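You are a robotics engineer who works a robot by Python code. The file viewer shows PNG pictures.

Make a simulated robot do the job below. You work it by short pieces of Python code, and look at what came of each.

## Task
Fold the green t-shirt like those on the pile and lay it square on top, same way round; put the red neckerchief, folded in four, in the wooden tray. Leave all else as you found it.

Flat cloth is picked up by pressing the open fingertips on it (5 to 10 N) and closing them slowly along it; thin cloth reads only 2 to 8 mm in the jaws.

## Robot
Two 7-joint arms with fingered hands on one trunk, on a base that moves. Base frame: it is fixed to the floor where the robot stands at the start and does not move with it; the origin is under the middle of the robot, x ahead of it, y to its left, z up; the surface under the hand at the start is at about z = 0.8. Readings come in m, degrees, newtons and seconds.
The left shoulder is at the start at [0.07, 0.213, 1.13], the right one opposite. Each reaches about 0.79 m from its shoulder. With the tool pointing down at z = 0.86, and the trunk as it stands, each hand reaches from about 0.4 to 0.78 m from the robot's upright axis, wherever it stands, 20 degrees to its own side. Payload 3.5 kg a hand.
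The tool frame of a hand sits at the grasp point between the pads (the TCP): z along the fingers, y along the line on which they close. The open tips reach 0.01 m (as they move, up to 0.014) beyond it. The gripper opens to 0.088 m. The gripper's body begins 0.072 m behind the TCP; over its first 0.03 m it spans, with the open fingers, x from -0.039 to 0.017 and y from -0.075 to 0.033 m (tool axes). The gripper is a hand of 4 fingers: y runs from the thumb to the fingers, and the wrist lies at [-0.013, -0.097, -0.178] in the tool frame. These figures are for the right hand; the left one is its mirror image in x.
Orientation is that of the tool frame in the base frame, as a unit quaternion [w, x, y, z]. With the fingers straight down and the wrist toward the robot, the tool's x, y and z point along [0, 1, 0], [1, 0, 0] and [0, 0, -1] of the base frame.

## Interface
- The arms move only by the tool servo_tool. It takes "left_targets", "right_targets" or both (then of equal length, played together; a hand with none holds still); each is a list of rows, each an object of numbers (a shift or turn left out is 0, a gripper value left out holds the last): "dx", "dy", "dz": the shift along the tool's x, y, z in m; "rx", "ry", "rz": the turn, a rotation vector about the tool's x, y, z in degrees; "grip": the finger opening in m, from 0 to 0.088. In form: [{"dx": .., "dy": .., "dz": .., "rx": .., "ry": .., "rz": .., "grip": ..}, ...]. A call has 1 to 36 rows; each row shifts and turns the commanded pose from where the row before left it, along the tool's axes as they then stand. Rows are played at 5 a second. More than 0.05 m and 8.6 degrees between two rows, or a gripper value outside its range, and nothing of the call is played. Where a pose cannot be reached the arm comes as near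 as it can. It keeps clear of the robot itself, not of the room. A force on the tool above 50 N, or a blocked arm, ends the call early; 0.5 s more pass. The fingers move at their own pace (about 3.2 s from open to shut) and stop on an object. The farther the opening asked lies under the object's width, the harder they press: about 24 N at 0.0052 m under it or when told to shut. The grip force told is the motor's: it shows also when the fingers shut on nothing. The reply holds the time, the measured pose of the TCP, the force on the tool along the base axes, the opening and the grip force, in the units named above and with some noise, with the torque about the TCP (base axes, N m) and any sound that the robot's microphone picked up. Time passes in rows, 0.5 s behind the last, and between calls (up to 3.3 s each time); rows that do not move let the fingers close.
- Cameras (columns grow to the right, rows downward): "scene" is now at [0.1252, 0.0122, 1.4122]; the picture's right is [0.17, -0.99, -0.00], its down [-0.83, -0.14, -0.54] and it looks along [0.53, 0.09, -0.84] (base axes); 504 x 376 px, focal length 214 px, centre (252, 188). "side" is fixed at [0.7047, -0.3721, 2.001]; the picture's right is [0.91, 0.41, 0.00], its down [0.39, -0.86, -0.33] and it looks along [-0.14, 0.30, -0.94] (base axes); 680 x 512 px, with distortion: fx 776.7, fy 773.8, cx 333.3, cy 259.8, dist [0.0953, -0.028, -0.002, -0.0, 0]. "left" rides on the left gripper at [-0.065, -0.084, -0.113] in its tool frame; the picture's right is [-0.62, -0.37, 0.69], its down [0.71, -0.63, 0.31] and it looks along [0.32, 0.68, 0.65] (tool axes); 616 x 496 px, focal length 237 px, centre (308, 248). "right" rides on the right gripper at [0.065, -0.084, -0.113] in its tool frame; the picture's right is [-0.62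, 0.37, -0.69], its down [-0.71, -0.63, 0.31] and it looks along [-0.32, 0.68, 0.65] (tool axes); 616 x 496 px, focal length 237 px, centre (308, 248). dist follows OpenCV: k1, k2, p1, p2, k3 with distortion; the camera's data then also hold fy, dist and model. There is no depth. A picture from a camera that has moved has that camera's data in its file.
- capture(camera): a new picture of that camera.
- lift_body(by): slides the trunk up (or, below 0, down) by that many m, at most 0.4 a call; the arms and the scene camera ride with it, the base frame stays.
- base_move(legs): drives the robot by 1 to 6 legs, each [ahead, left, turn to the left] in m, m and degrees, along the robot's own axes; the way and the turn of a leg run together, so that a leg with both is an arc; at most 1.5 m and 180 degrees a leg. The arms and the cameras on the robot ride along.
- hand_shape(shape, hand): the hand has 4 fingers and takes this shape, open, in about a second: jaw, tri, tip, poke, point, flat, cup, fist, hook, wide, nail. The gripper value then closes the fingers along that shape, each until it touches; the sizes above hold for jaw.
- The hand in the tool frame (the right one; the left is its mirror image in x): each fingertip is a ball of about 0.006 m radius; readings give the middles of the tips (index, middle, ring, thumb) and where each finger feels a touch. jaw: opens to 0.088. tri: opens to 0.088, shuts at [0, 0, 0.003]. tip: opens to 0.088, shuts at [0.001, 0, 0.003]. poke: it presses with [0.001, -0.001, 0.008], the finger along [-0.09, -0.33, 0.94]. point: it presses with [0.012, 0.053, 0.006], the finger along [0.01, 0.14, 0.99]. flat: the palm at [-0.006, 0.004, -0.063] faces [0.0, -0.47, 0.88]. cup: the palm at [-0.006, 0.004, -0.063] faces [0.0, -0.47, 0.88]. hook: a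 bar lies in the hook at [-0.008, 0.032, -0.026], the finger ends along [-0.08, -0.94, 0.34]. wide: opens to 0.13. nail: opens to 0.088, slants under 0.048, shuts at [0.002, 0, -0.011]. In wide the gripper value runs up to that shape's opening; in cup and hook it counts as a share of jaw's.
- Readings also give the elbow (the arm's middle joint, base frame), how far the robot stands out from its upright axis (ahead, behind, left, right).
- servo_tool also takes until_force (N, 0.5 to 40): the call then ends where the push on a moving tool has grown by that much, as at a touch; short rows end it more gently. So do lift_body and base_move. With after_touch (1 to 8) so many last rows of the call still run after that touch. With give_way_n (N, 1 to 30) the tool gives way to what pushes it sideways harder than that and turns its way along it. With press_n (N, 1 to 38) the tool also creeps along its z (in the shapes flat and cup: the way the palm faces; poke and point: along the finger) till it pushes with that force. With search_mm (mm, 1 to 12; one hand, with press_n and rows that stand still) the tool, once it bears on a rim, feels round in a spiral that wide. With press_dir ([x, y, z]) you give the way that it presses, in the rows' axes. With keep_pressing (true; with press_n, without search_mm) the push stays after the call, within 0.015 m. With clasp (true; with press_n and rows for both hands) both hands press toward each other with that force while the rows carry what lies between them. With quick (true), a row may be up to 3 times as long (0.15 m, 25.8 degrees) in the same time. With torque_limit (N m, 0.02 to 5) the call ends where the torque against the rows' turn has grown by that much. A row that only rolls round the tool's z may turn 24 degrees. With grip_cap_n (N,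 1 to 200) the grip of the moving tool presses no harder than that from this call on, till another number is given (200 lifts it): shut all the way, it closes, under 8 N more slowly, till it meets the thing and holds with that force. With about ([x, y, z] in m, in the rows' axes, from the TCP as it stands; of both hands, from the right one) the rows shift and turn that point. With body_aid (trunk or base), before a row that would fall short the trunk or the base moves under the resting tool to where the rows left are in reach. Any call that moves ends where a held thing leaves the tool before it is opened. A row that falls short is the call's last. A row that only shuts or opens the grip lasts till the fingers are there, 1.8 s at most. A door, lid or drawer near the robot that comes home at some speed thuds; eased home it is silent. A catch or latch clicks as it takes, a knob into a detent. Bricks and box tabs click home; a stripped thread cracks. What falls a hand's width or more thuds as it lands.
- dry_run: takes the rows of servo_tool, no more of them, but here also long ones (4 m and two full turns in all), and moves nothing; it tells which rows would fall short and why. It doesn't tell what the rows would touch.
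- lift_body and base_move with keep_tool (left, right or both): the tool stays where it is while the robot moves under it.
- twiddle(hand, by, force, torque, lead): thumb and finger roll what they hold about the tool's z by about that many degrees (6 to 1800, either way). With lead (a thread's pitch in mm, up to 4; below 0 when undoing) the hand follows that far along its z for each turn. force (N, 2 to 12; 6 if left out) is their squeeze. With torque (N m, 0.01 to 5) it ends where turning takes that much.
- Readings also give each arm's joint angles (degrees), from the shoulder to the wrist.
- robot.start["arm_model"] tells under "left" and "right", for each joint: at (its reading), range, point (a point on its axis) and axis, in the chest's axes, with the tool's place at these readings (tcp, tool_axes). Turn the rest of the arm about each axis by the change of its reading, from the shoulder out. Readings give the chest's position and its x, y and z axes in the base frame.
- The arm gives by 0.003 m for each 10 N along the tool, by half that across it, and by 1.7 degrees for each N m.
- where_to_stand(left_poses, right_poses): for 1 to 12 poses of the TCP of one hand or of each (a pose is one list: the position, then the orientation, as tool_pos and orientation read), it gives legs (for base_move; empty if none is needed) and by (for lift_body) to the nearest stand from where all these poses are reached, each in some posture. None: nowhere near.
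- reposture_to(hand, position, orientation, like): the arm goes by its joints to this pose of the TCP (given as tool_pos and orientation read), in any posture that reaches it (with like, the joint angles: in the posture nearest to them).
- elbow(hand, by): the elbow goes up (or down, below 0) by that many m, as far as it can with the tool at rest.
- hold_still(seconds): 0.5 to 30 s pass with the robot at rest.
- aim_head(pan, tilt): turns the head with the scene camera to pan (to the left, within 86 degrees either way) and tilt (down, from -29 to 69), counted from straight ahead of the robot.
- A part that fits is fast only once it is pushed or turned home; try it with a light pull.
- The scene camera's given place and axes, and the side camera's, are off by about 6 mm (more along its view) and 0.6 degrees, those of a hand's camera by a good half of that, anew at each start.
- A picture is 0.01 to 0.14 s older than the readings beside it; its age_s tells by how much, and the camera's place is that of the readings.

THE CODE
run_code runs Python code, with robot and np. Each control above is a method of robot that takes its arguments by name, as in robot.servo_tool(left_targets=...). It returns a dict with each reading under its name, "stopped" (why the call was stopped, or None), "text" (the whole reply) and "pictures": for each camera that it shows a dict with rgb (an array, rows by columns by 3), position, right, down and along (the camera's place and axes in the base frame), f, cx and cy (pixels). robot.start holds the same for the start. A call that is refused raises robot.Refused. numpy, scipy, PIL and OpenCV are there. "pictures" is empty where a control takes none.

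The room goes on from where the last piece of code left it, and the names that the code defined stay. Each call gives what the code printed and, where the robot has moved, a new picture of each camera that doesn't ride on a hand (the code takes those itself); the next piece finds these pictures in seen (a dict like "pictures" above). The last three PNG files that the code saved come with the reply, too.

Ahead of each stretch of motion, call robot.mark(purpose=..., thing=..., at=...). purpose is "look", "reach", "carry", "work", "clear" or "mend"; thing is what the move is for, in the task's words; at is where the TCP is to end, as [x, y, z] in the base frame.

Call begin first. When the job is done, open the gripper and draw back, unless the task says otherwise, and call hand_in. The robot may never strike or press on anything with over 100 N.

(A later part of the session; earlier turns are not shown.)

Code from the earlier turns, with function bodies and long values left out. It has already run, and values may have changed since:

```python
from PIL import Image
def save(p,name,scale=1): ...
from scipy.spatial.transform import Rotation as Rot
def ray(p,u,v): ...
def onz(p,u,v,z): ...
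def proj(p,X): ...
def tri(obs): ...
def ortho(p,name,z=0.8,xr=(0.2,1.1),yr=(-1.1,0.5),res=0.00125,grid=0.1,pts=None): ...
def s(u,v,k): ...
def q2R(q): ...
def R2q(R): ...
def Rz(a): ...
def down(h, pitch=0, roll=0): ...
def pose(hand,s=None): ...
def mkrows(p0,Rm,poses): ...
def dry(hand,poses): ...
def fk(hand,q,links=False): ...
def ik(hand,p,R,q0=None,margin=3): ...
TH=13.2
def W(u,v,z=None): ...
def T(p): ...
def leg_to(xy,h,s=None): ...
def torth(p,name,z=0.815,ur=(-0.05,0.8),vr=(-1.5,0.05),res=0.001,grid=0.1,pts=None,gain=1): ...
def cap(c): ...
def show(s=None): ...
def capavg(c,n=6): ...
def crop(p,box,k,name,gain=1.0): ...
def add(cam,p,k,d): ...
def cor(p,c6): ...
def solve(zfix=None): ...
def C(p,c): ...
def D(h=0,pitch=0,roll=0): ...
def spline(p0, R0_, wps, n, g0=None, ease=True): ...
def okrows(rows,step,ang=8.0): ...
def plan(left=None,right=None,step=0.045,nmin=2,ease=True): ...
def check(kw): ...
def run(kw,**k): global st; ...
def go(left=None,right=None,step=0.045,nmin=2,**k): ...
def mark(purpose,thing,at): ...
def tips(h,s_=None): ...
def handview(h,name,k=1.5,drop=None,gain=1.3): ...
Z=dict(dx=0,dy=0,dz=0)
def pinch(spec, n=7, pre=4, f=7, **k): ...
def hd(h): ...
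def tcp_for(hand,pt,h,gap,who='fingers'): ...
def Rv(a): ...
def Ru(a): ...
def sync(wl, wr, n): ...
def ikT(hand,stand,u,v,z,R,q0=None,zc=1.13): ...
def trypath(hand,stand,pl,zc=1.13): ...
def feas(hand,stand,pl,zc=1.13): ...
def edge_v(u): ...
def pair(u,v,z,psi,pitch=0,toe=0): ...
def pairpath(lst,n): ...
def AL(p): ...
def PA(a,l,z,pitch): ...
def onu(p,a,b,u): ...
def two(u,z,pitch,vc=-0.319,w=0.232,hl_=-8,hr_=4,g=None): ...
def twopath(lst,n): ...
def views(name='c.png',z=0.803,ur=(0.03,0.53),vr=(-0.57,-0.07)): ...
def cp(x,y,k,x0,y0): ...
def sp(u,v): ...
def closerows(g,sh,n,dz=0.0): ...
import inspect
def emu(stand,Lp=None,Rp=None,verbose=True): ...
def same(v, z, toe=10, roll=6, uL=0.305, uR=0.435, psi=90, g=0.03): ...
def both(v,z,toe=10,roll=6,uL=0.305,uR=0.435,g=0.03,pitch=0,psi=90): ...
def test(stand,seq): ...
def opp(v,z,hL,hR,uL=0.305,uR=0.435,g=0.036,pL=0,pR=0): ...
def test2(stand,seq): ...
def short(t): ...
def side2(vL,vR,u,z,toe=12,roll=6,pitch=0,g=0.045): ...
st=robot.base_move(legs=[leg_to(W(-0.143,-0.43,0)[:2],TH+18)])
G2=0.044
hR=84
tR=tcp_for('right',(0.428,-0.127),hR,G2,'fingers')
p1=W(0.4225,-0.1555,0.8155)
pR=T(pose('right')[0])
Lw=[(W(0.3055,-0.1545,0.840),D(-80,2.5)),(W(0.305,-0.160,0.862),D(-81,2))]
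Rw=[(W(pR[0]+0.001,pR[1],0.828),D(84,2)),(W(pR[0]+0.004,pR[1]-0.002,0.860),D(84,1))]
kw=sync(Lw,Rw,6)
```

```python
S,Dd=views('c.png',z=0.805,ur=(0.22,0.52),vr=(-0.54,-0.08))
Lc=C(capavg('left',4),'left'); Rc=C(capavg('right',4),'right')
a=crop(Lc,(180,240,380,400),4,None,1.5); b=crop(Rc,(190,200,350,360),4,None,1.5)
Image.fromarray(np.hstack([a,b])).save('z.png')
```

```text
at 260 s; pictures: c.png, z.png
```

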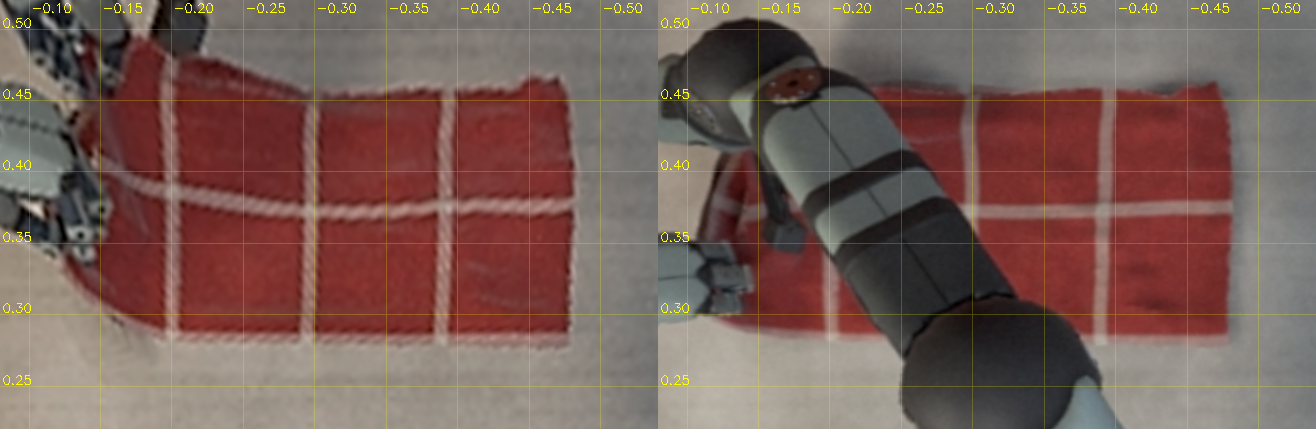

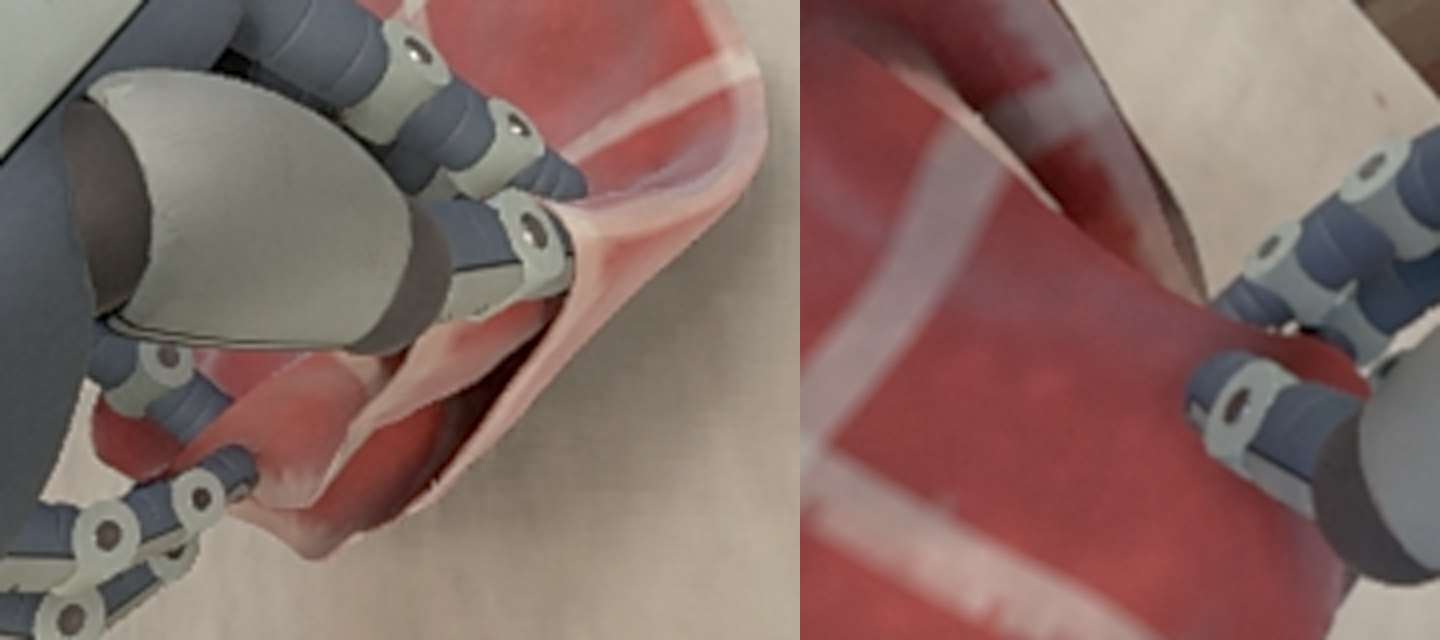

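```python
Lw=[(W(0.302,-0.215,0.918),D(-84,1)),(W(0.300,-0.298,0.962),D(-90,0)),(W(0.299,-0.370,0.920),D(-94,0)),(W(0.299,-0.425,0.865),D(-97,0)),(W(0.299,-0.450,0.832),D(-98,0))]
Rw=[(W(0.426,-0.225,0.900),D(86,0)),(W(0.427,-0.298,0.938),D(90,-1)),(W(0.427,-0.360,0.902),D(93,-3)),(W(0.427,-0.405,0.860),D(95,-5)),(W(0.427,-0.425,0.836),D(96,-6))]
kw=sync(Lw,Rw,22)
if check(kw):
    mark('work','red neckerchief',Rw[-1][0])
    run(kw)
    S,Dd=views('c.png',z=0.81,ur=(0.22,0.52),vr=(-0.56,-0.22))
    Lc=handview('left','l.png'); Rc=handview('right','r.png')
```

```text
t 265.5 stopped None base [-0.143 -0.437] 18.0 chest z 1.1209
left [ 0.2975 -0.4498] z 0.8306 head -98.2 tilt 0.4 F [0.3, -0.1, -0.7] gap 0.0 gf 12.0 q [112.3, -16.5, 31.1, 77.3, -17.1, -33.7, -79.5]
right [ 0.4267 -0.4246] z 0.8359 head 95.8 tilt 5.9 F [-0.8, -0.8, -0.6] gap 0.0089 gf 12.0 q [118.4, 13.2, 4.8, 82.4, -24.3, -31.7, -74.0]
at 266 s; pictures: scene, side, c.png, l.png, r.png
```

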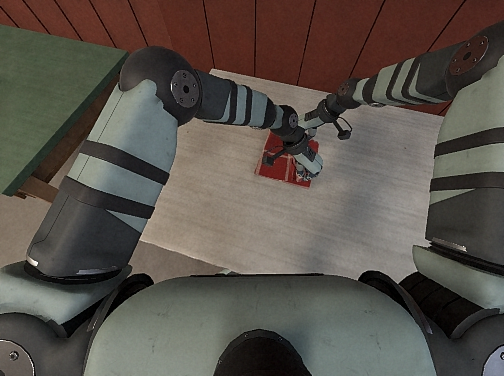

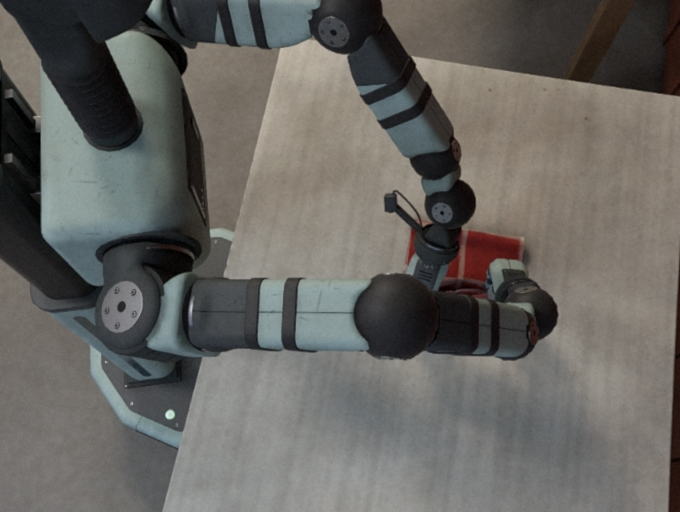

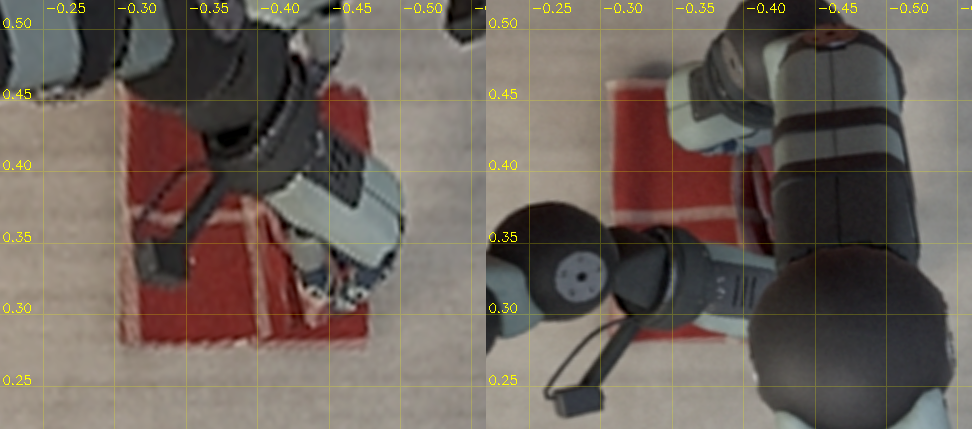

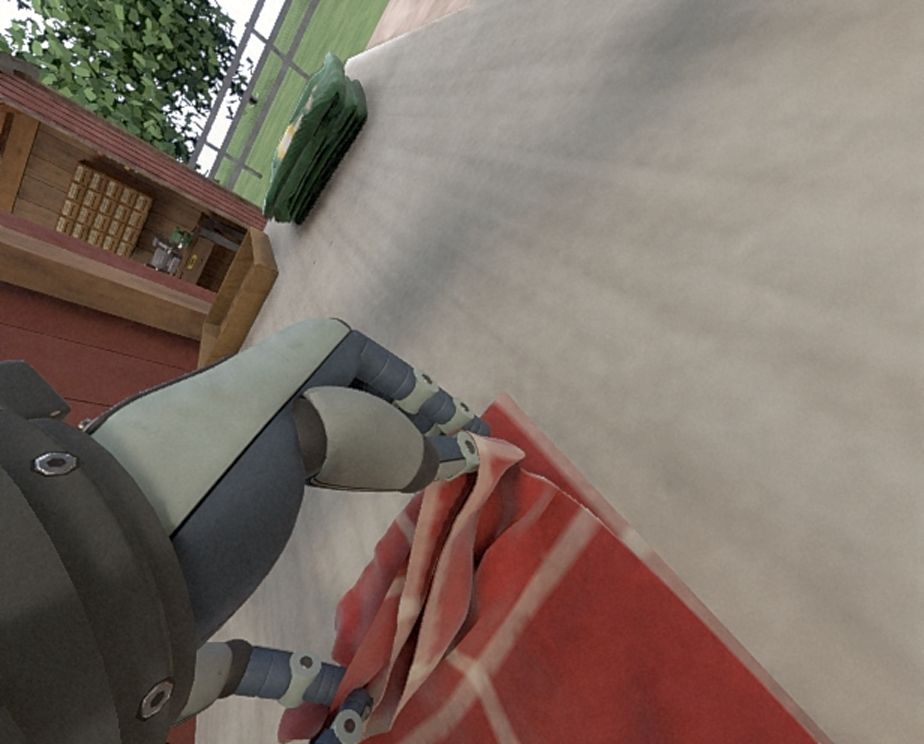

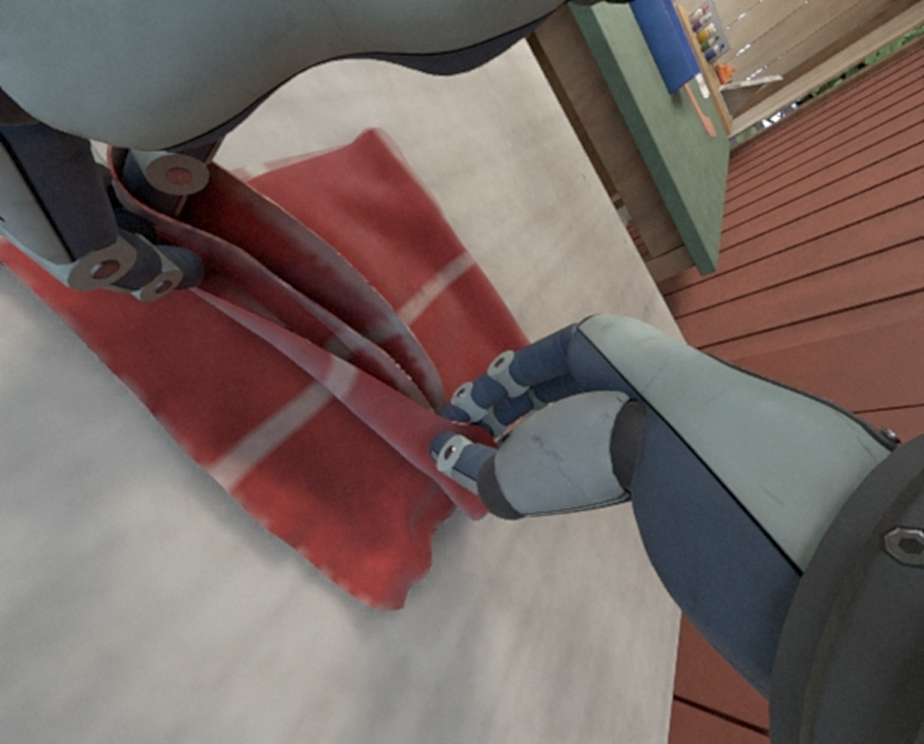

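```python
Lp=[(W(0.298,-0.453,0.830),D(-98,0)),(W(0.298,-0.457,0.829),D(-98,0)),(W(0.298,-0.461,0.828),D(-98,0)),(W(0.298,-0.463,0.827),D(-98,0)),(W(0.298,-0.464,0.827),D(-98,0)),(W(0.298,-0.464,0.827),D(-98,0))]
Rp=[(W(0.427,-0.4245,0.834),D(96,-6),0.016),(W(0.427,-0.4235,0.832),D(95,-6),0.024),(W(0.427,-0.422,0.831),D(94,-6),0.032),(W(0.427,-0.4205,0.830),D(93,-6),0.04),(W(0.427,-0.419,0.829),D(92,-6),0.046),(W(0.427,-0.419,0.829),D(92,-6),0.046)]
kw={'left_targets':mkrows(*pose('left'),Lp),'right_targets':mkrows(*pose('right'),Rp)}
if check(kw):
    mark('work','red neckerchief',Rp[-1][0])
    run(kw); print(np.round([np.r_[T(t),t[2]] for h in ('left','right') for t in tips(h)],4))
    Lc=handview('left','l.png'); Rc=handview('right','r.png')
```

```text
t 267.2 stopped None base [-0.143 -0.437] 18.0 chest z 1.1206
left [ 0.2974 -0.4645] z 0.8269 head -98.2 tilt 0.3 F [0.0, -0.3, -0.7] gap 0.0 gf 11.8 q [110.2, -16.9, 34.5, 75.2, -12.5, -34.6, -81.0]
right [ 0.427  -0.4189] z 0.8295 head 92.2 tilt 6.3 F [0.0, -0.3, -0.2] gap 0.0429 gf 0.0 q [118.0, 12.6, 5.5, 83.1, -22.6, -28.9, -71.4]
[[ 0.2937 -0.4679  0.8226]
 [ 0.3057 -0.4693  0.8228]
 [ 0.3197 -0.4665  0.8255]
 [ 0.2992 -0.4593  0.8234]
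 [ 0.4212 -0.391   0.8231]
 [ 0.434  -0.3904  0.8238]
 [ 0.4502 -0.3896  0.8251]
 [ 0.4285 -0.4482  0.8294]]
at 267 s; pictures: scene, side, l.png, r.png
```

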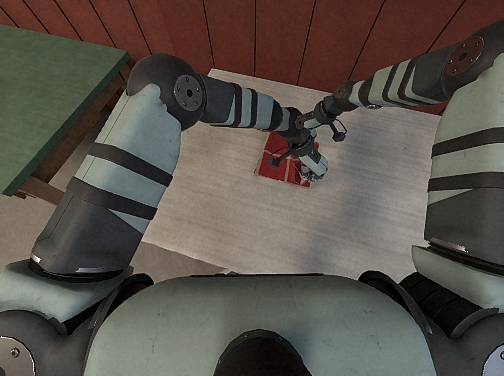

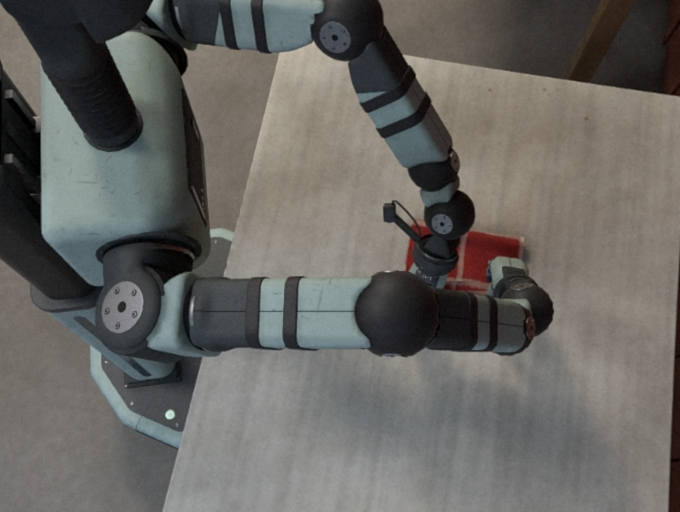

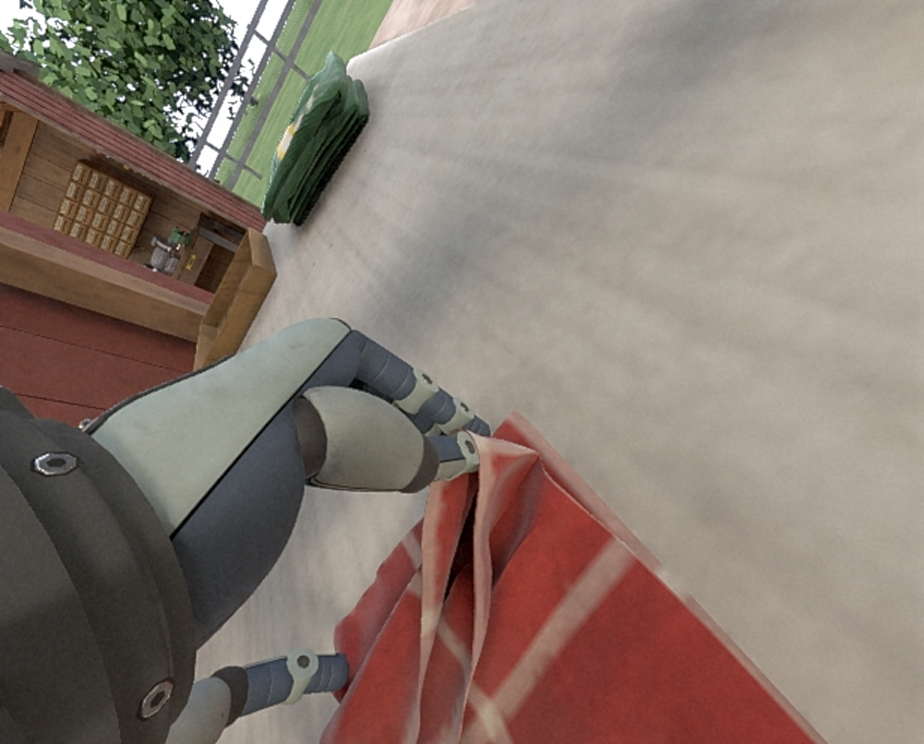

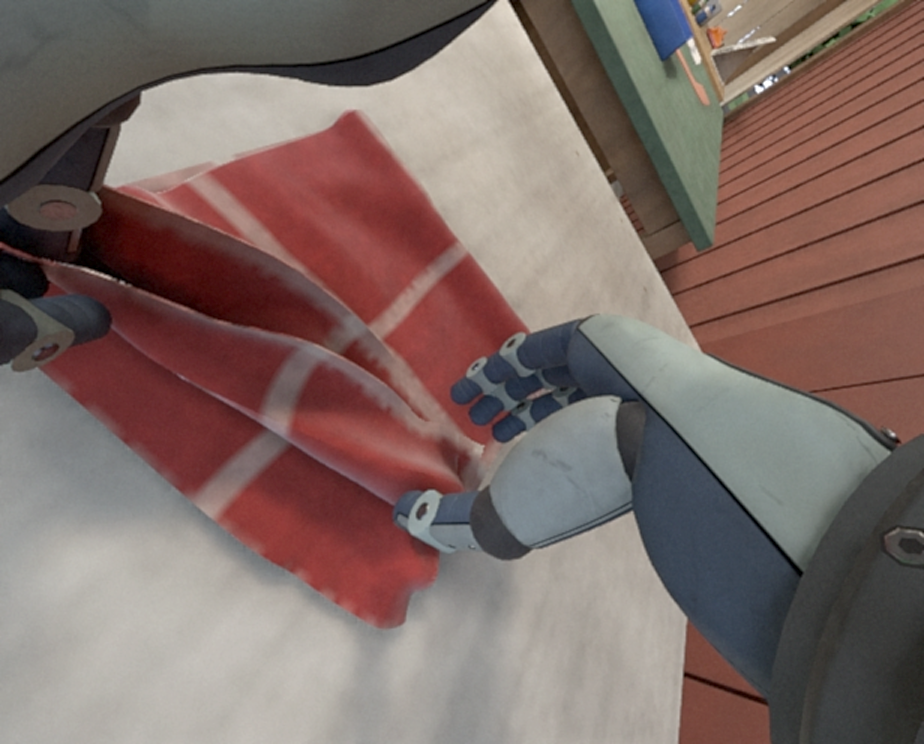

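```python
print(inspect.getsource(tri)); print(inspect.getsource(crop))
Lc=C(capavg('left',4),'left'); Rc=C(capavg('right',4),'right')
Image.fromarray(crop(Lc,(200,376,380,496),6,20,1.5)).save('zl.png'); Image.fromarray(crop(Rc,(150,180,370,360),5,20,1.5)).save('zr.png')
```

```text
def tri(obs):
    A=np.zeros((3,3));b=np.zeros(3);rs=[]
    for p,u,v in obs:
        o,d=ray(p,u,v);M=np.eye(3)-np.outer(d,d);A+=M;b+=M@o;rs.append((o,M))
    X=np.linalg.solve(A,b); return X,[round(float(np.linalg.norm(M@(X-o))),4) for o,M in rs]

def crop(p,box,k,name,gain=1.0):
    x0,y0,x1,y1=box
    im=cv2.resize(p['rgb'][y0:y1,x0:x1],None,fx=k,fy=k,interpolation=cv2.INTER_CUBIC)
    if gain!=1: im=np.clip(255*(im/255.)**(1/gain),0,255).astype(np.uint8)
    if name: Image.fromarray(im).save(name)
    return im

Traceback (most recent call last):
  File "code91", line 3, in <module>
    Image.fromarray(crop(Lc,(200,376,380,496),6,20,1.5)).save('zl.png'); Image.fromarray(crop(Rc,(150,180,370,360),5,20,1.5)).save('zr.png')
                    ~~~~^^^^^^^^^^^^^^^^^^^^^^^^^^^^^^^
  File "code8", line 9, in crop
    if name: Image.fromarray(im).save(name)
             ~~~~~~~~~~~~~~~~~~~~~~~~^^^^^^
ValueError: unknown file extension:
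at 267 s; pictures: none, as the robot has not moved
```

```python
crop(Lc,(200,376,380,496),6,'zl.png',1.5); crop(Rc,(150,180,370,360),5,'zr.png',1.5)
for nm,a,b in (('outer',(425,632),(305,348)),('inner',(470,675),(362,325)),('crossing',(492,718),(372,335))):
    X,r=tri([(Lc,a[0]/1.5,a[1]/1.5),(Rc,b[0]/1.5,b[1]/1.5)]); print(nm,np.round(T(X),3),round(X[2],3),r)
```

```text
outer [ 0.362 -0.431] 0.825 [0.0051, 0.0051]
inner [ 0.365 -0.407] 0.815 [0.002, 0.002]
crossing [ 0.373 -0.396] 0.802 [0.0001, 0.0001]
at 267 s; pictures: zl.png, zr.png
```

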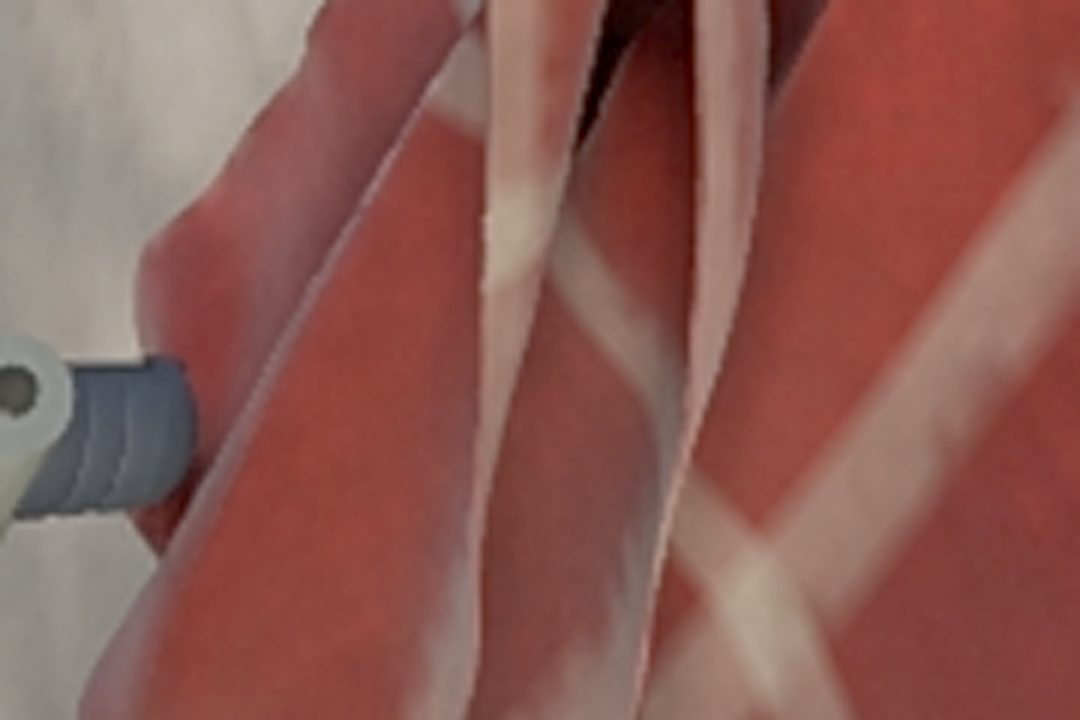

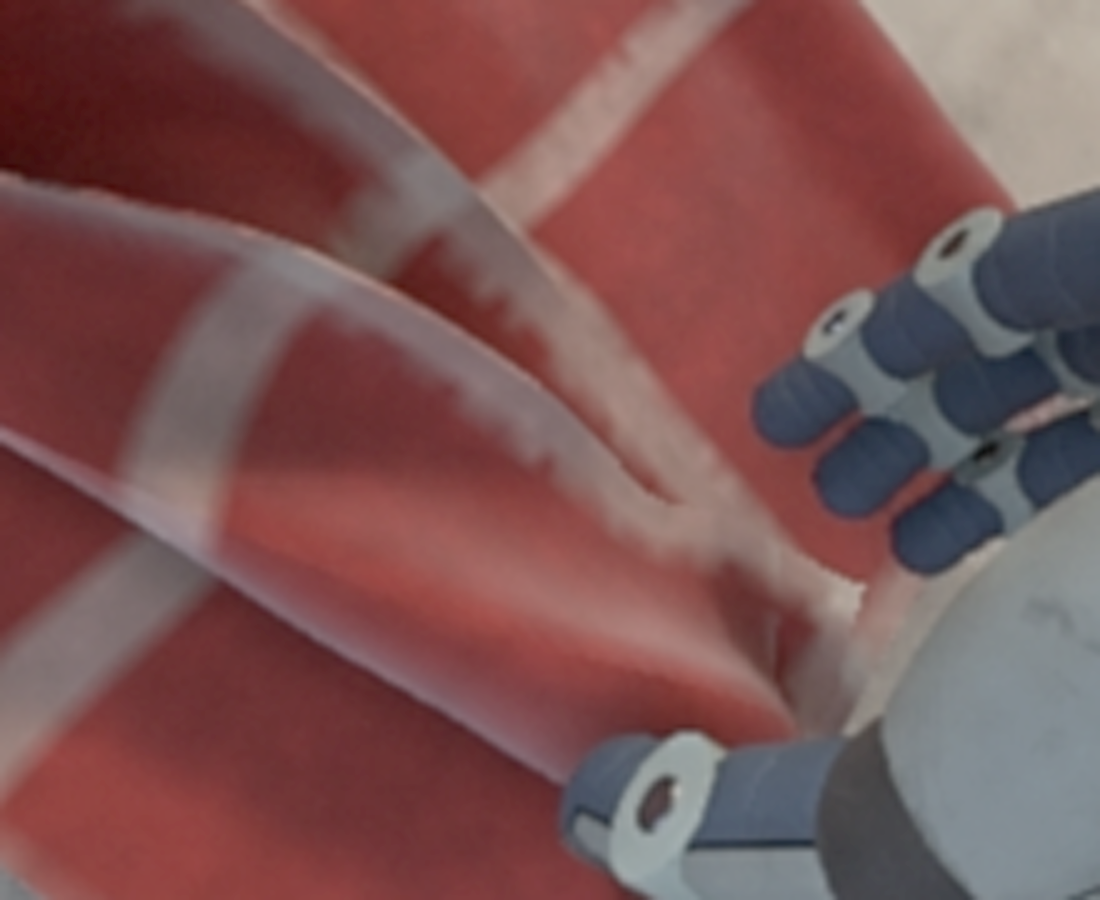

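```python
def thumb_at(u,v,z,R,g): return (W(u,v,z)-R@np.array([0,-(g/2+0.0065),0.003]),R,g)
Rw=[(W(0.427,-0.421,0.862),D(92,-4),0.046),(W(0.41,-0.50,0.895),D(82,0),0.046),(W(0.36,-0.62,0.905),D(62,0),0.046)]
kwR=plan(None,Rw,nmin=9)
path=[(0.299,-0.459,0.822,-97,2,0.012),(0.300,-0.461,0.820,-95,5,0.024),(0.302,-0.465,0.818,-92,8,0.036),(0.308,-0.468,0.817,-89,11,0.045),(0.319,-0.466,0.8165,-86,12,0.045),(0.332,-0.462,0.8165,-83,12,0.045),(0.346,-0.459,0.8165,-80,12,0.045),(0.360,-0.457,0.8165,-78,12,0.045),(0.374,-0.456,0.8165,-76,12,0.045),(0.388,-0.455,0.8165,-75,12,0.045),(0.402,-0.456,0.8165,-75,12,0.045),(0.415,-0.458,0.8165,-75,12,0.045)]
Lp=[thumb_at(u,v,z,D(h,p),g) for u,v,z,h,p,g in path]
Lend=[thumb_at(u,v,z,D(-75,12),0.045) for u,v,z in [(0.427,-0.464,0.8165),(0.437,-0.474,0.8165),(0.445,-0.488,0.817)]]
nR=len(kwR['right_targets']); lead=5
rowsL=[dict(Z) for _ in range(lead)]+mkrows(*pose('left'),Lp)
rowsR=kwR['right_targets']+[dict(Z) for _ in range(len(rowsL)-nR)]
kw={'left_targets':rowsL,'right_targets':rowsR}
print(nR,okrows(rowsL,0.049,8.5),check(kw),check({'left_targets':[dict(Z) for _ in range(lead)]+mkrows(*pose('left'),Lp+Lend),'right_targets':rowsR+[dict(Z)]*3}))
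```

```text
Traceback (most recent call last):
  File "code93", line 11, in <module>
    print(nR,okrows(rowsL,0.049,8.5),check(kw),check({'left_targets':[dict(Z) for _ in range(lead)]+mkrows(*pose('left'),Lp+Lend),'right_targets':rowsR+[dict(Z)]*3}))
             ~~~~~~^^^^^^^^^^^^^^^^^
  File "code11", line 20, in okrows
    def okrows(rows,step,ang=8.0): return all(np.linalg.norm([r_['dx'],r_['dy'],r_['dz']])<=step and np.linalg.norm([r_['rx'],r_['ry'],r_['rz']])<=ang for r_ in rows)
                                          ~~~^^^^^^^^^^^^^^^^^^^^^^^^^^^^^^^^^^^^^^^^^^^^^^^^^^^^^^^^^^^^^^^^^^^^^^^^^^^^^^^^^^^^^^^^^^^^^^^^^^^^^^^^^^^^^^^^^^^^^^^^^
  File "code11", line 20, in <genexpr>
    def okrows(rows,step,ang=8.0): return all(np.linalg.norm([r_['dx'],r_['dy'],r_['dz']])<=step and np.linalg.norm([r_['rx'],r_['ry'],r_['rz']])<=ang for r_ in rows)
                                                                                                                     ~~^^^^^^
KeyError: 'rx'
at 267 s; pictures: none, as the robot has not moved
```

```python
Z0=dict(dx=0.,dy=0.,dz=0.,rx=0.,ry=0.,rz=0.)
rowsL=[dict(Z0) for _ in range(lead)]+mkrows(*pose('left'),Lp)
rowsR=kwR['right_targets']+[dict(Z0) for _ in range(len(rowsL)-nR)]
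kw={'left_targets':rowsL,'right_targets':rowsR}
ok=[okrows(rowsL,0.049,8.5),check(kw),check({'left_targets':[dict(Z0) for _ in range(lead)]+mkrows(*pose('left'),Lp+Lend),'right_targets':rowsR+[dict(Z0)]*3})]
print(nR,ok)
if all(ok):
    mark('work','red neckerchief',Lp[-1][0])
    run(kw); print(np.round([np.r_[T(t),t[2]] for t in tips('left')],4))
    S,Dd=views('c.png',z=0.81,ur=(0.22,0.52),vr=(-0.56,-0.22))
    Lc=handview('left','l.png'); Rc=handview('right','r.png')
```

```text
left hand would fall short: row 19, 20 (row 19: joint 2 at its end (1 is at the shoulder); short by 0.014 m and 0.0 degrees; no clear posture reaches the last pose from here; it does with the base 0.1 m ahead and 0.0 to the left; it does with the tool turned by [14.0, -26.0, 6.0] degrees about the base axes; with body_aid the robot looks for a place from which the rows are in reach)
left fingertips at the last pose, as now bent (base frame): [[0.838, -0.044, 0.823], [0.849, -0.039, 0.824], [0.858, -0.028, 0.826], [0.837, -0.035, 0.823]]
right fingertips at the last pose, as now bent (base frame): [[0.773, -0.136, 0.9], [0.787, -0.139, 0.9], [0.802, -0.142, 0.903], [0.763, -0.192, 0.9]]
9 [True, True, False]
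at 267 s; pictures: scene, side
```

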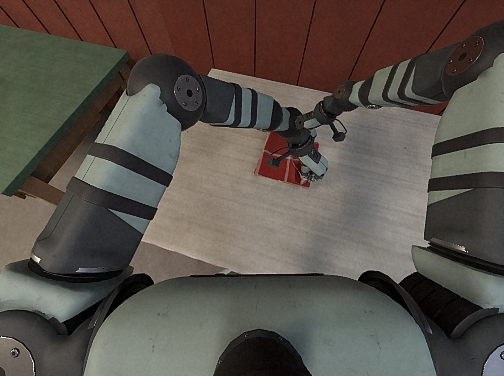

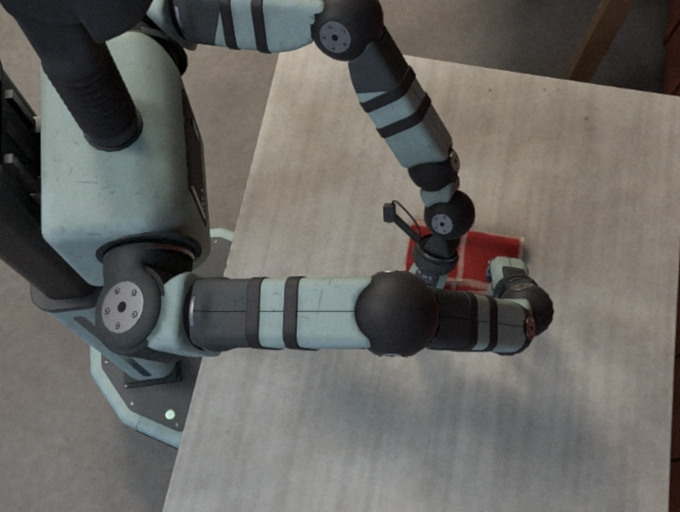

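```python
path=[(0.299,-0.459,0.822,-97,2,0.012),(0.300,-0.461,0.820,-95,5,0.024),(0.302,-0.465,0.818,-92,8,0.034),(0.308,-0.468,0.817,-89,11,0.04),(0.319,-0.466,0.8165,-86,13,0.04),(0.332,-0.462,0.8165,-83,15,0.04),(0.346,-0.459,0.8165,-80,17,0.04),(0.360,-0.457,0.8165,-77,19,0.04),(0.374,-0.456,0.8165,-74,20,0.04),(0.388,-0.455,0.8165,-72,21,0.04),(0.402,-0.456,0.8165,-70,22,0.04),(0.415,-0.458,0.8165,-69,23,0.04)]
Lp=[thumb_at(u,v,z,D(h,p),g) for u,v,z,h,p,g in path]
Lend=[thumb_at(u,v,z,D(-68,p),0.04) for u,v,z,p in [(0.427,-0.464,0.8165,24),(0.437,-0.474,0.8165,25),(0.445,-0.488,0.817,26)]]
rowsL=[dict(Z0) for _ in range(lead)]+mkrows(*pose('left'),Lp)
kw={'left_targets':rowsL,'right_targets':rowsR}
ok=[okrows(rowsL,0.049,8.5),check(kw),check({'left_targets':[dict(Z0) for _ in range(lead)]+mkrows(*pose('left'),Lp+Lend),'right_targets':rowsR+[dict(Z0)]*3})]
print(nR,ok)
if all(ok):
    mark('work','red neckerchief',Lp[-1][0])
    run(kw); print(np.round([np.r_[T(t),t[2]] for t in tips('left')],4))
    S,Dd=views('c.png',z=0.81,ur=(0.22,0.52),vr=(-0.56,-0.22))
    Lc=handview('left','l.png'); Rc=handview('right','r.png')
```

```text
9 [True, True, True]
t 270.9 stopped None base [-0.143 -0.437] 18.0 chest z 1.1201
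left [ 0.4245 -0.4798] z 0.8307 head -68.9 tilt 22.8 F [-0.4, 0.2, -0.6] gap 0.0392 gf 0.1 q [89.9, -10.9, 42.4, 51.4, -18.1, -24.6, -71.6]
right [ 0.3589 -0.6205] z 0.9033 head 61.9 tilt 0.5 F [0.3, -0.2, 0.0] gap 0.044 gf 0.2 q [156.1, 35.9, -26.6, 119.5, -21.0, -16.7, -78.3]
[[ 0.4289 -0.5055  0.8373]
 [ 0.4426 -0.4997  0.8377]
 [ 0.4549 -0.4951  0.8418]
 [ 0.4157 -0.4579  0.8171]]
at 271 s; pictures: scene, side, c.png, l.png, r.png
```

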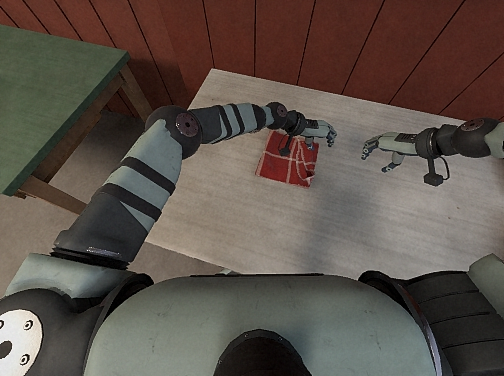

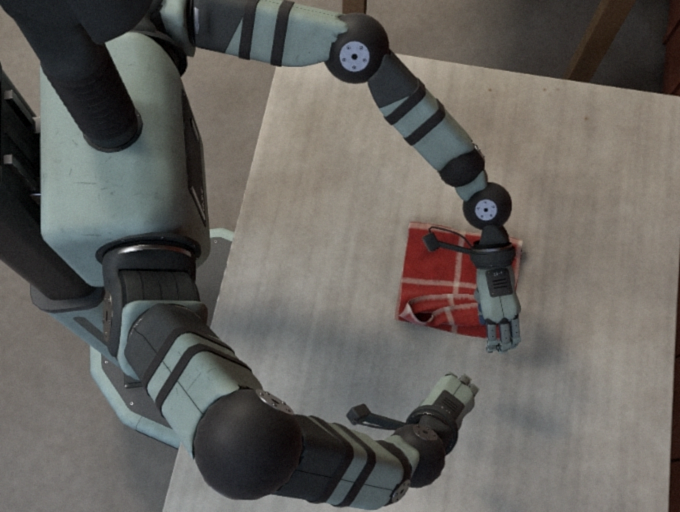

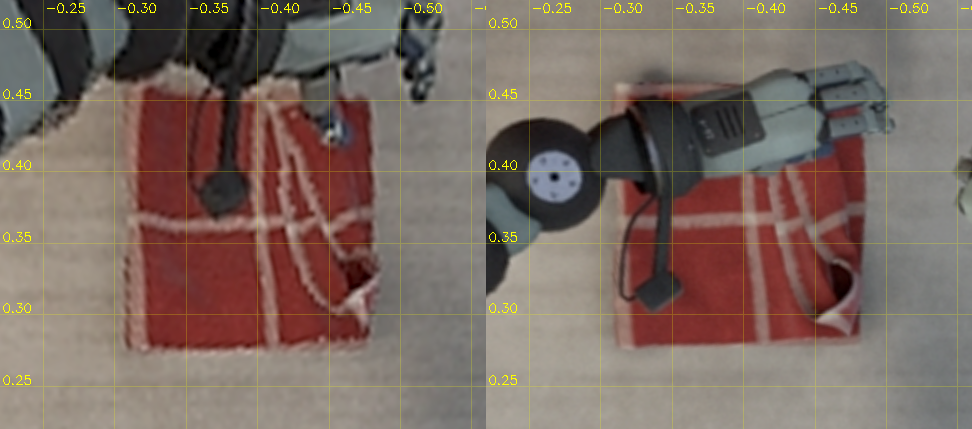

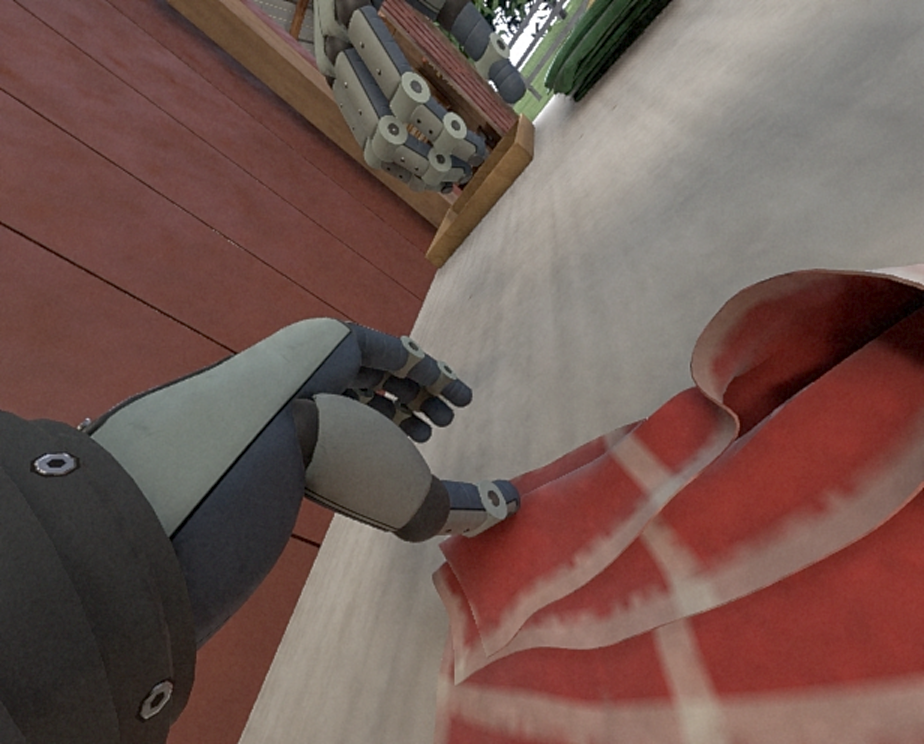

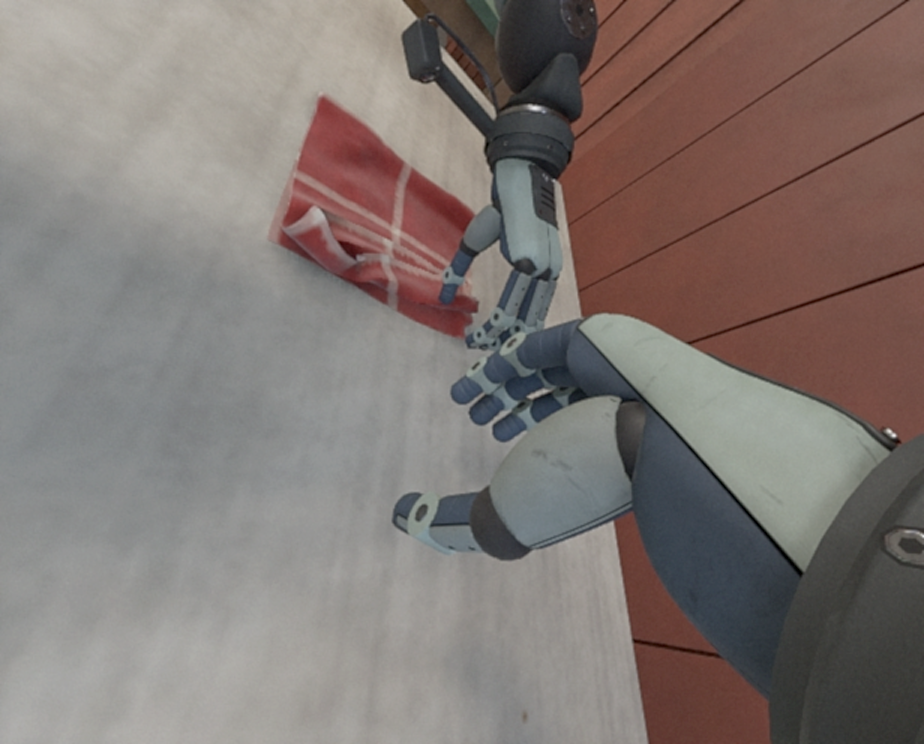

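```python
def fold_pose(z,hl_,hr_,rl=5,rr=5,uL=0.300,uR=0.432,v=-0.322,pl=0,pr=0):
    return (W(uL,v,z),D(hl_,pl,-rl)),(W(uR,v,z),D(hr_,pr,rr))
res=[]
for stand in [(-0.135,v,h) for v in (-0.56,-0.62,-0.68,-0.74) for h in (20,28,36,44)]:
    out=[]
    for hl_,hr_ in ((72,100),):
        a=fold_pose(0.90,hl_,hr_); b=fold_pose(0.812,hl_,hr_); c=fold_pose(0.92,hl_,hr_,v=-0.35,pl=10,pr=10)
        x,y,h0=st['robot x, y, heading']
        # waypoint in front of the new stand
        fw=lambda f,l,z: W(stand[0],stand[1],z)+Rz(TH+stand[2])@np.array([f,l,0])
        w=((fw(0.55,0.12,0.93),D(stand[2]-10)),(fw(0.58,-0.16,0.93),D(stand[2]+45)))
        ps=[w,a,b,c]
        out.append(short(emu(stand,[p[0] for p in ps],[p[1] for p in ps])))
    print(stand,out)
```

```text
(-0.135, -0.56, 20) ['OK']
(-0.135, -0.56, 28) ["left : row 4 (row 4: the arm would meet the robot's body; short by 0.05 m and 4.0 degrees"]
(-0.135, -0.56, 36) ["left : row 4 (row 4: the arm would meet the robot's body; short by 0.098 m and 9.0 degrees"]
(-0.135, -0.56, 44) ["left : row 2, 3, 4 (row 2: the arm would meet the robot's body; short by 0.033 m and 5.0 degrees"]
(-0.135, -0.62, 20) ['right : row 2, 3, 4 (row 2: the arm is stretched; short by 0.02 m and 3.0 degrees']
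(-0.135, -0.62, 28) ['OK']
(-0.135, -0.62, 36) ["left : row 4 (row 4: the arm would meet the robot's body; short by 0.017 m and 2.0 degrees"]
(-0.135, -0.62, 44) ["left : row 4 (row 4: the arm would meet the robot's body; short by 0.084 m and 8.0 degrees"]
(-0.135, -0.68, 20) ['right : row 2, 3, 4 (row 2: the arm is stretched; short by 0.069 m and 7.0 degrees']
(-0.135, -0.68, 28) ['right : row 2, 3, 4 (row 2: the arm is stretched; short by 0.028 m and 3.0 degrees']
(-0.135, -0.68, 36) ['right : row 3 (row 3: the arm is stretched; short by 0.023 m and 0.0 degrees']
(-0.135, -0.68, 44) ['OK']
(-0.135, -0.74, 20) ['right : row 2, 3, 4 (row 2: the arm is stretched; short by 0.123 m and 12.0 degrees']
(-0.135, -0.74, 28) ['right : row 2, 3, 4 (row 2: the arm is stretched; short by 0.079 m and 8.0 degrees']
(-0.135, -0.74, 36) ['right : row 2, 3, 4 (row 2: the arm is stretched; short by 0.038 m and 3.0 degrees']
(-0.135, -0.74, 44) ['right : row 2, 3 (row 2: the arm is stretched; short by 0.005 m and 0.0 degrees']
at 271 s; pictures: scene, side
```

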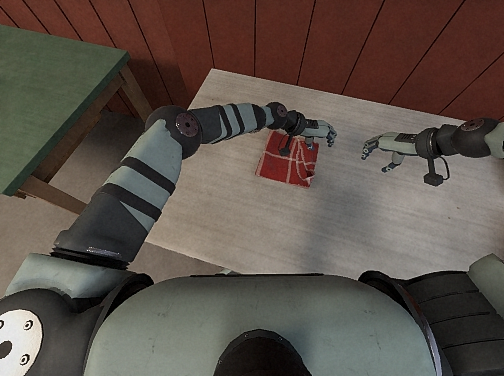

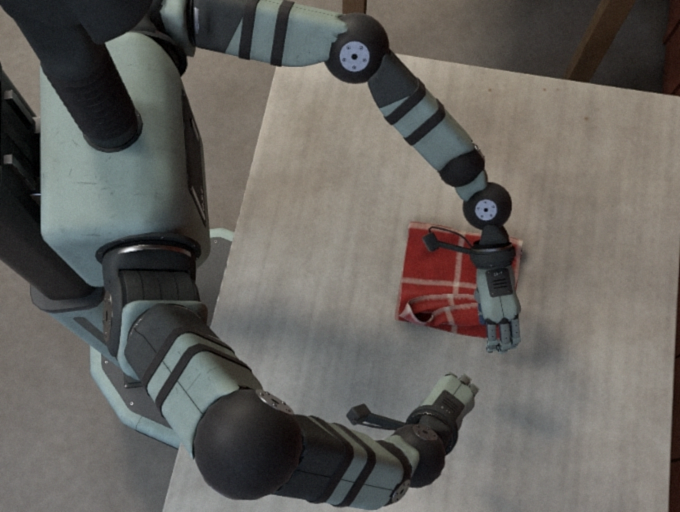

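```python
def hang(c,z,psi,hl_=74,hr_=102,w=0.132,roll=5,pitch=0):
    # c: centre (u,v); psi: turn from the grasp (0) to side by side (-90)
    d=hd(psi)*w/2; P=lambda a:Rot.from_rotvec(np.radians(-pitch)*np.r_[Rz(TH)[:2,:2]@hd(90+psi+90),0]).as_matrix()
    return (W(c[0]-d[0],c[1]-d[1],z),P(0)@D(hl_+psi,0,-roll)),(W(c[0]+d[0],c[1]+d[1],z),P(0)@D(hr_+psi,0,roll))
for stand in [(-0.135,-0.47,0),(-0.135,-0.50,5),(-0.135,-0.50,10),(-0.135,-0.53,10),(-0.135,-0.53,15),(-0.135,-0.56,15),(-0.135,-0.56,20),(-0.135,-0.58,20),(-0.135,-0.58,24),(-0.135,-0.60,24),(-0.135,-0.60,28),(-0.135,-0.62,32),(-0.135,-0.64,34)]:
    fw=lambda f,l,z: W(stand[0],stand[1],z)+Rz(TH+stand[2])@np.array([f,l,0])
    w=((fw(0.55,0.12,0.93),D(stand[2]-10)),(fw(0.58,-0.16,0.93),D(stand[2]+45)))
    c0=np.array([0.366,-0.322]); c1=T(fw(0.60,0,0)); e=stand[2]-90
    ps=[w,hang(c0,0.87,0),hang(c0,0.808,0),hang(c0+[0,-0.008],0.81,0),hang(c0,0.90,0),hang(c0,1.0,0.15*e,pitch=5),hang((c0+c1)/2,1.06,0.55*e,pitch=10),hang(c1,1.08,e,pitch=15)]
    print(stand,short(emu(stand,[p[0] for p in ps],[p[1] for p in ps])))
print(np.round(hang(c0,1,-90,pitch=15)[0][1][:,2],2))
```

```text
(-0.135, -0.47, 0) left : row 5 (row 5: the arm would meet the other arm; short by 0.063 m and 0.0 degrees | right : row 2, 3, 4, 5 (row 2: joint 2 at its end; short by 0.025 m and 5.0 degrees
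(-0.135, -0.5, 5) right : row 2, 3, 4, 5 (row 2: the arm is stretched; short by 0.017 m and 3.0 degrees
(-0.135, -0.5, 10) left : row 4 (row 4: the arm would meet the other arm; short by 0.004 m and 0.0 degrees | right : row 3 (row 3: the arm is stretched; short by 0.02 m and 0.0 degrees
(-0.135, -0.53, 10) right : row 2, 3, 4, 5 (row 2: the arm is stretched; short by 0.011 m and 2.0 degrees
(-0.135, -0.53, 15) OK
(-0.135, -0.56, 15) right : row 2, 3, 4, 5 (row 2: the arm is stretched; short by 0.008 m and 1.0 degrees
(-0.135, -0.56, 20) OK
(-0.135, -0.58, 20) right : row 3, 4 (row 3: the arm is stretched; short by 0.042 m and 0.0 degrees
(-0.135, -0.58, 24) OK
(-0.135, -0.6, 24) right : row 3 (row 3: the arm is stretched; short by 0.022 m and 0.0 degrees
(-0.135, -0.6, 28) OK
(-0.135, -0.62, 32) OK
(-0.135, -0.64, 34) OK
[ 0.25 -0.03 -0.97]
at 271 s; pictures: scene, side
```

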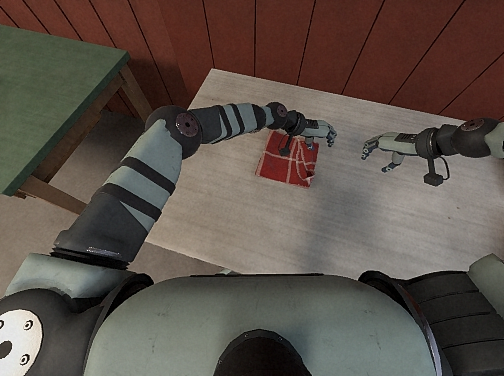

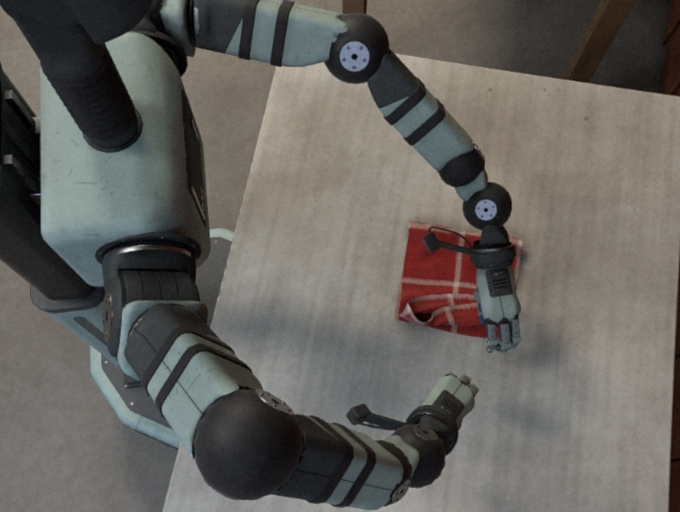

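```python
G3=0.036
Lw=[(W(0.418,-0.472,0.868),D(-64,17),G3),(W(0.365,-0.35,0.915),D(-28,6),G3),(W(0.325,-0.215,0.925),D(18,0),G3)]
kw=plan(Lw,None,nmin=12)
if check(kw):
    mark('clear','red neckerchief',Lw[-1][0])
    run(kw)
    mark('reach','red neckerchief',W(0.30,-0.322,0.83))
    st=robot.base_move(legs=[leg_to(W(-0.135,-0.585,0)[:2],TH+27)]); show()
    S,Dd=views('c.png',z=0.808,ur=(0.22,0.52),vr=(-0.56,-0.22))
    Lc=handview('left','l.png'); Rc=handview('right','r.png')
```

```text
t 274.4 stopped None base [-0.143 -0.437] 18.0 chest z 1.12
left [ 0.3229 -0.2145] z 0.9239 head 18.0 tilt 0.6 F [-0.1, -0.3, -0.6] gap 0.0366 gf 0.1 q [133.2, 8.6, 43.8, 113.6, 45.2, 11.3, 8.3]
right [ 0.3588 -0.6203] z 0.9034 head 61.9 tilt 0.5 F [0.1, 0.1, -0.4] gap 0.044 gf 0.1 q [156.0, 36.0, -26.6, 119.3, -21.1, -16.8, -78.3]
t 276.4 stopped None base [-0.131 -0.582] 26.8 chest z 1.1201
left [ 0.2915 -0.2908] z 0.924 head 27.0 tilt 0.6 F [0.1, -0.1, -0.7] gap 0.0366 gf 0.1 q [133.2, 8.6, 43.8, 113.6, 45.1, 11.3, 8.2]
right [ 0.3916 -0.6859] z 0.9035 head 71.1 tilt 0.6 F [-0.1, 0.1, -0.2] gap 0.044 gf 0.0 q [156.0, 36.0, -26.5, 119.3, -21.0, -16.8, -78.3]
at 276 s; pictures: scene, side, c.png, l.png, r.png
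```

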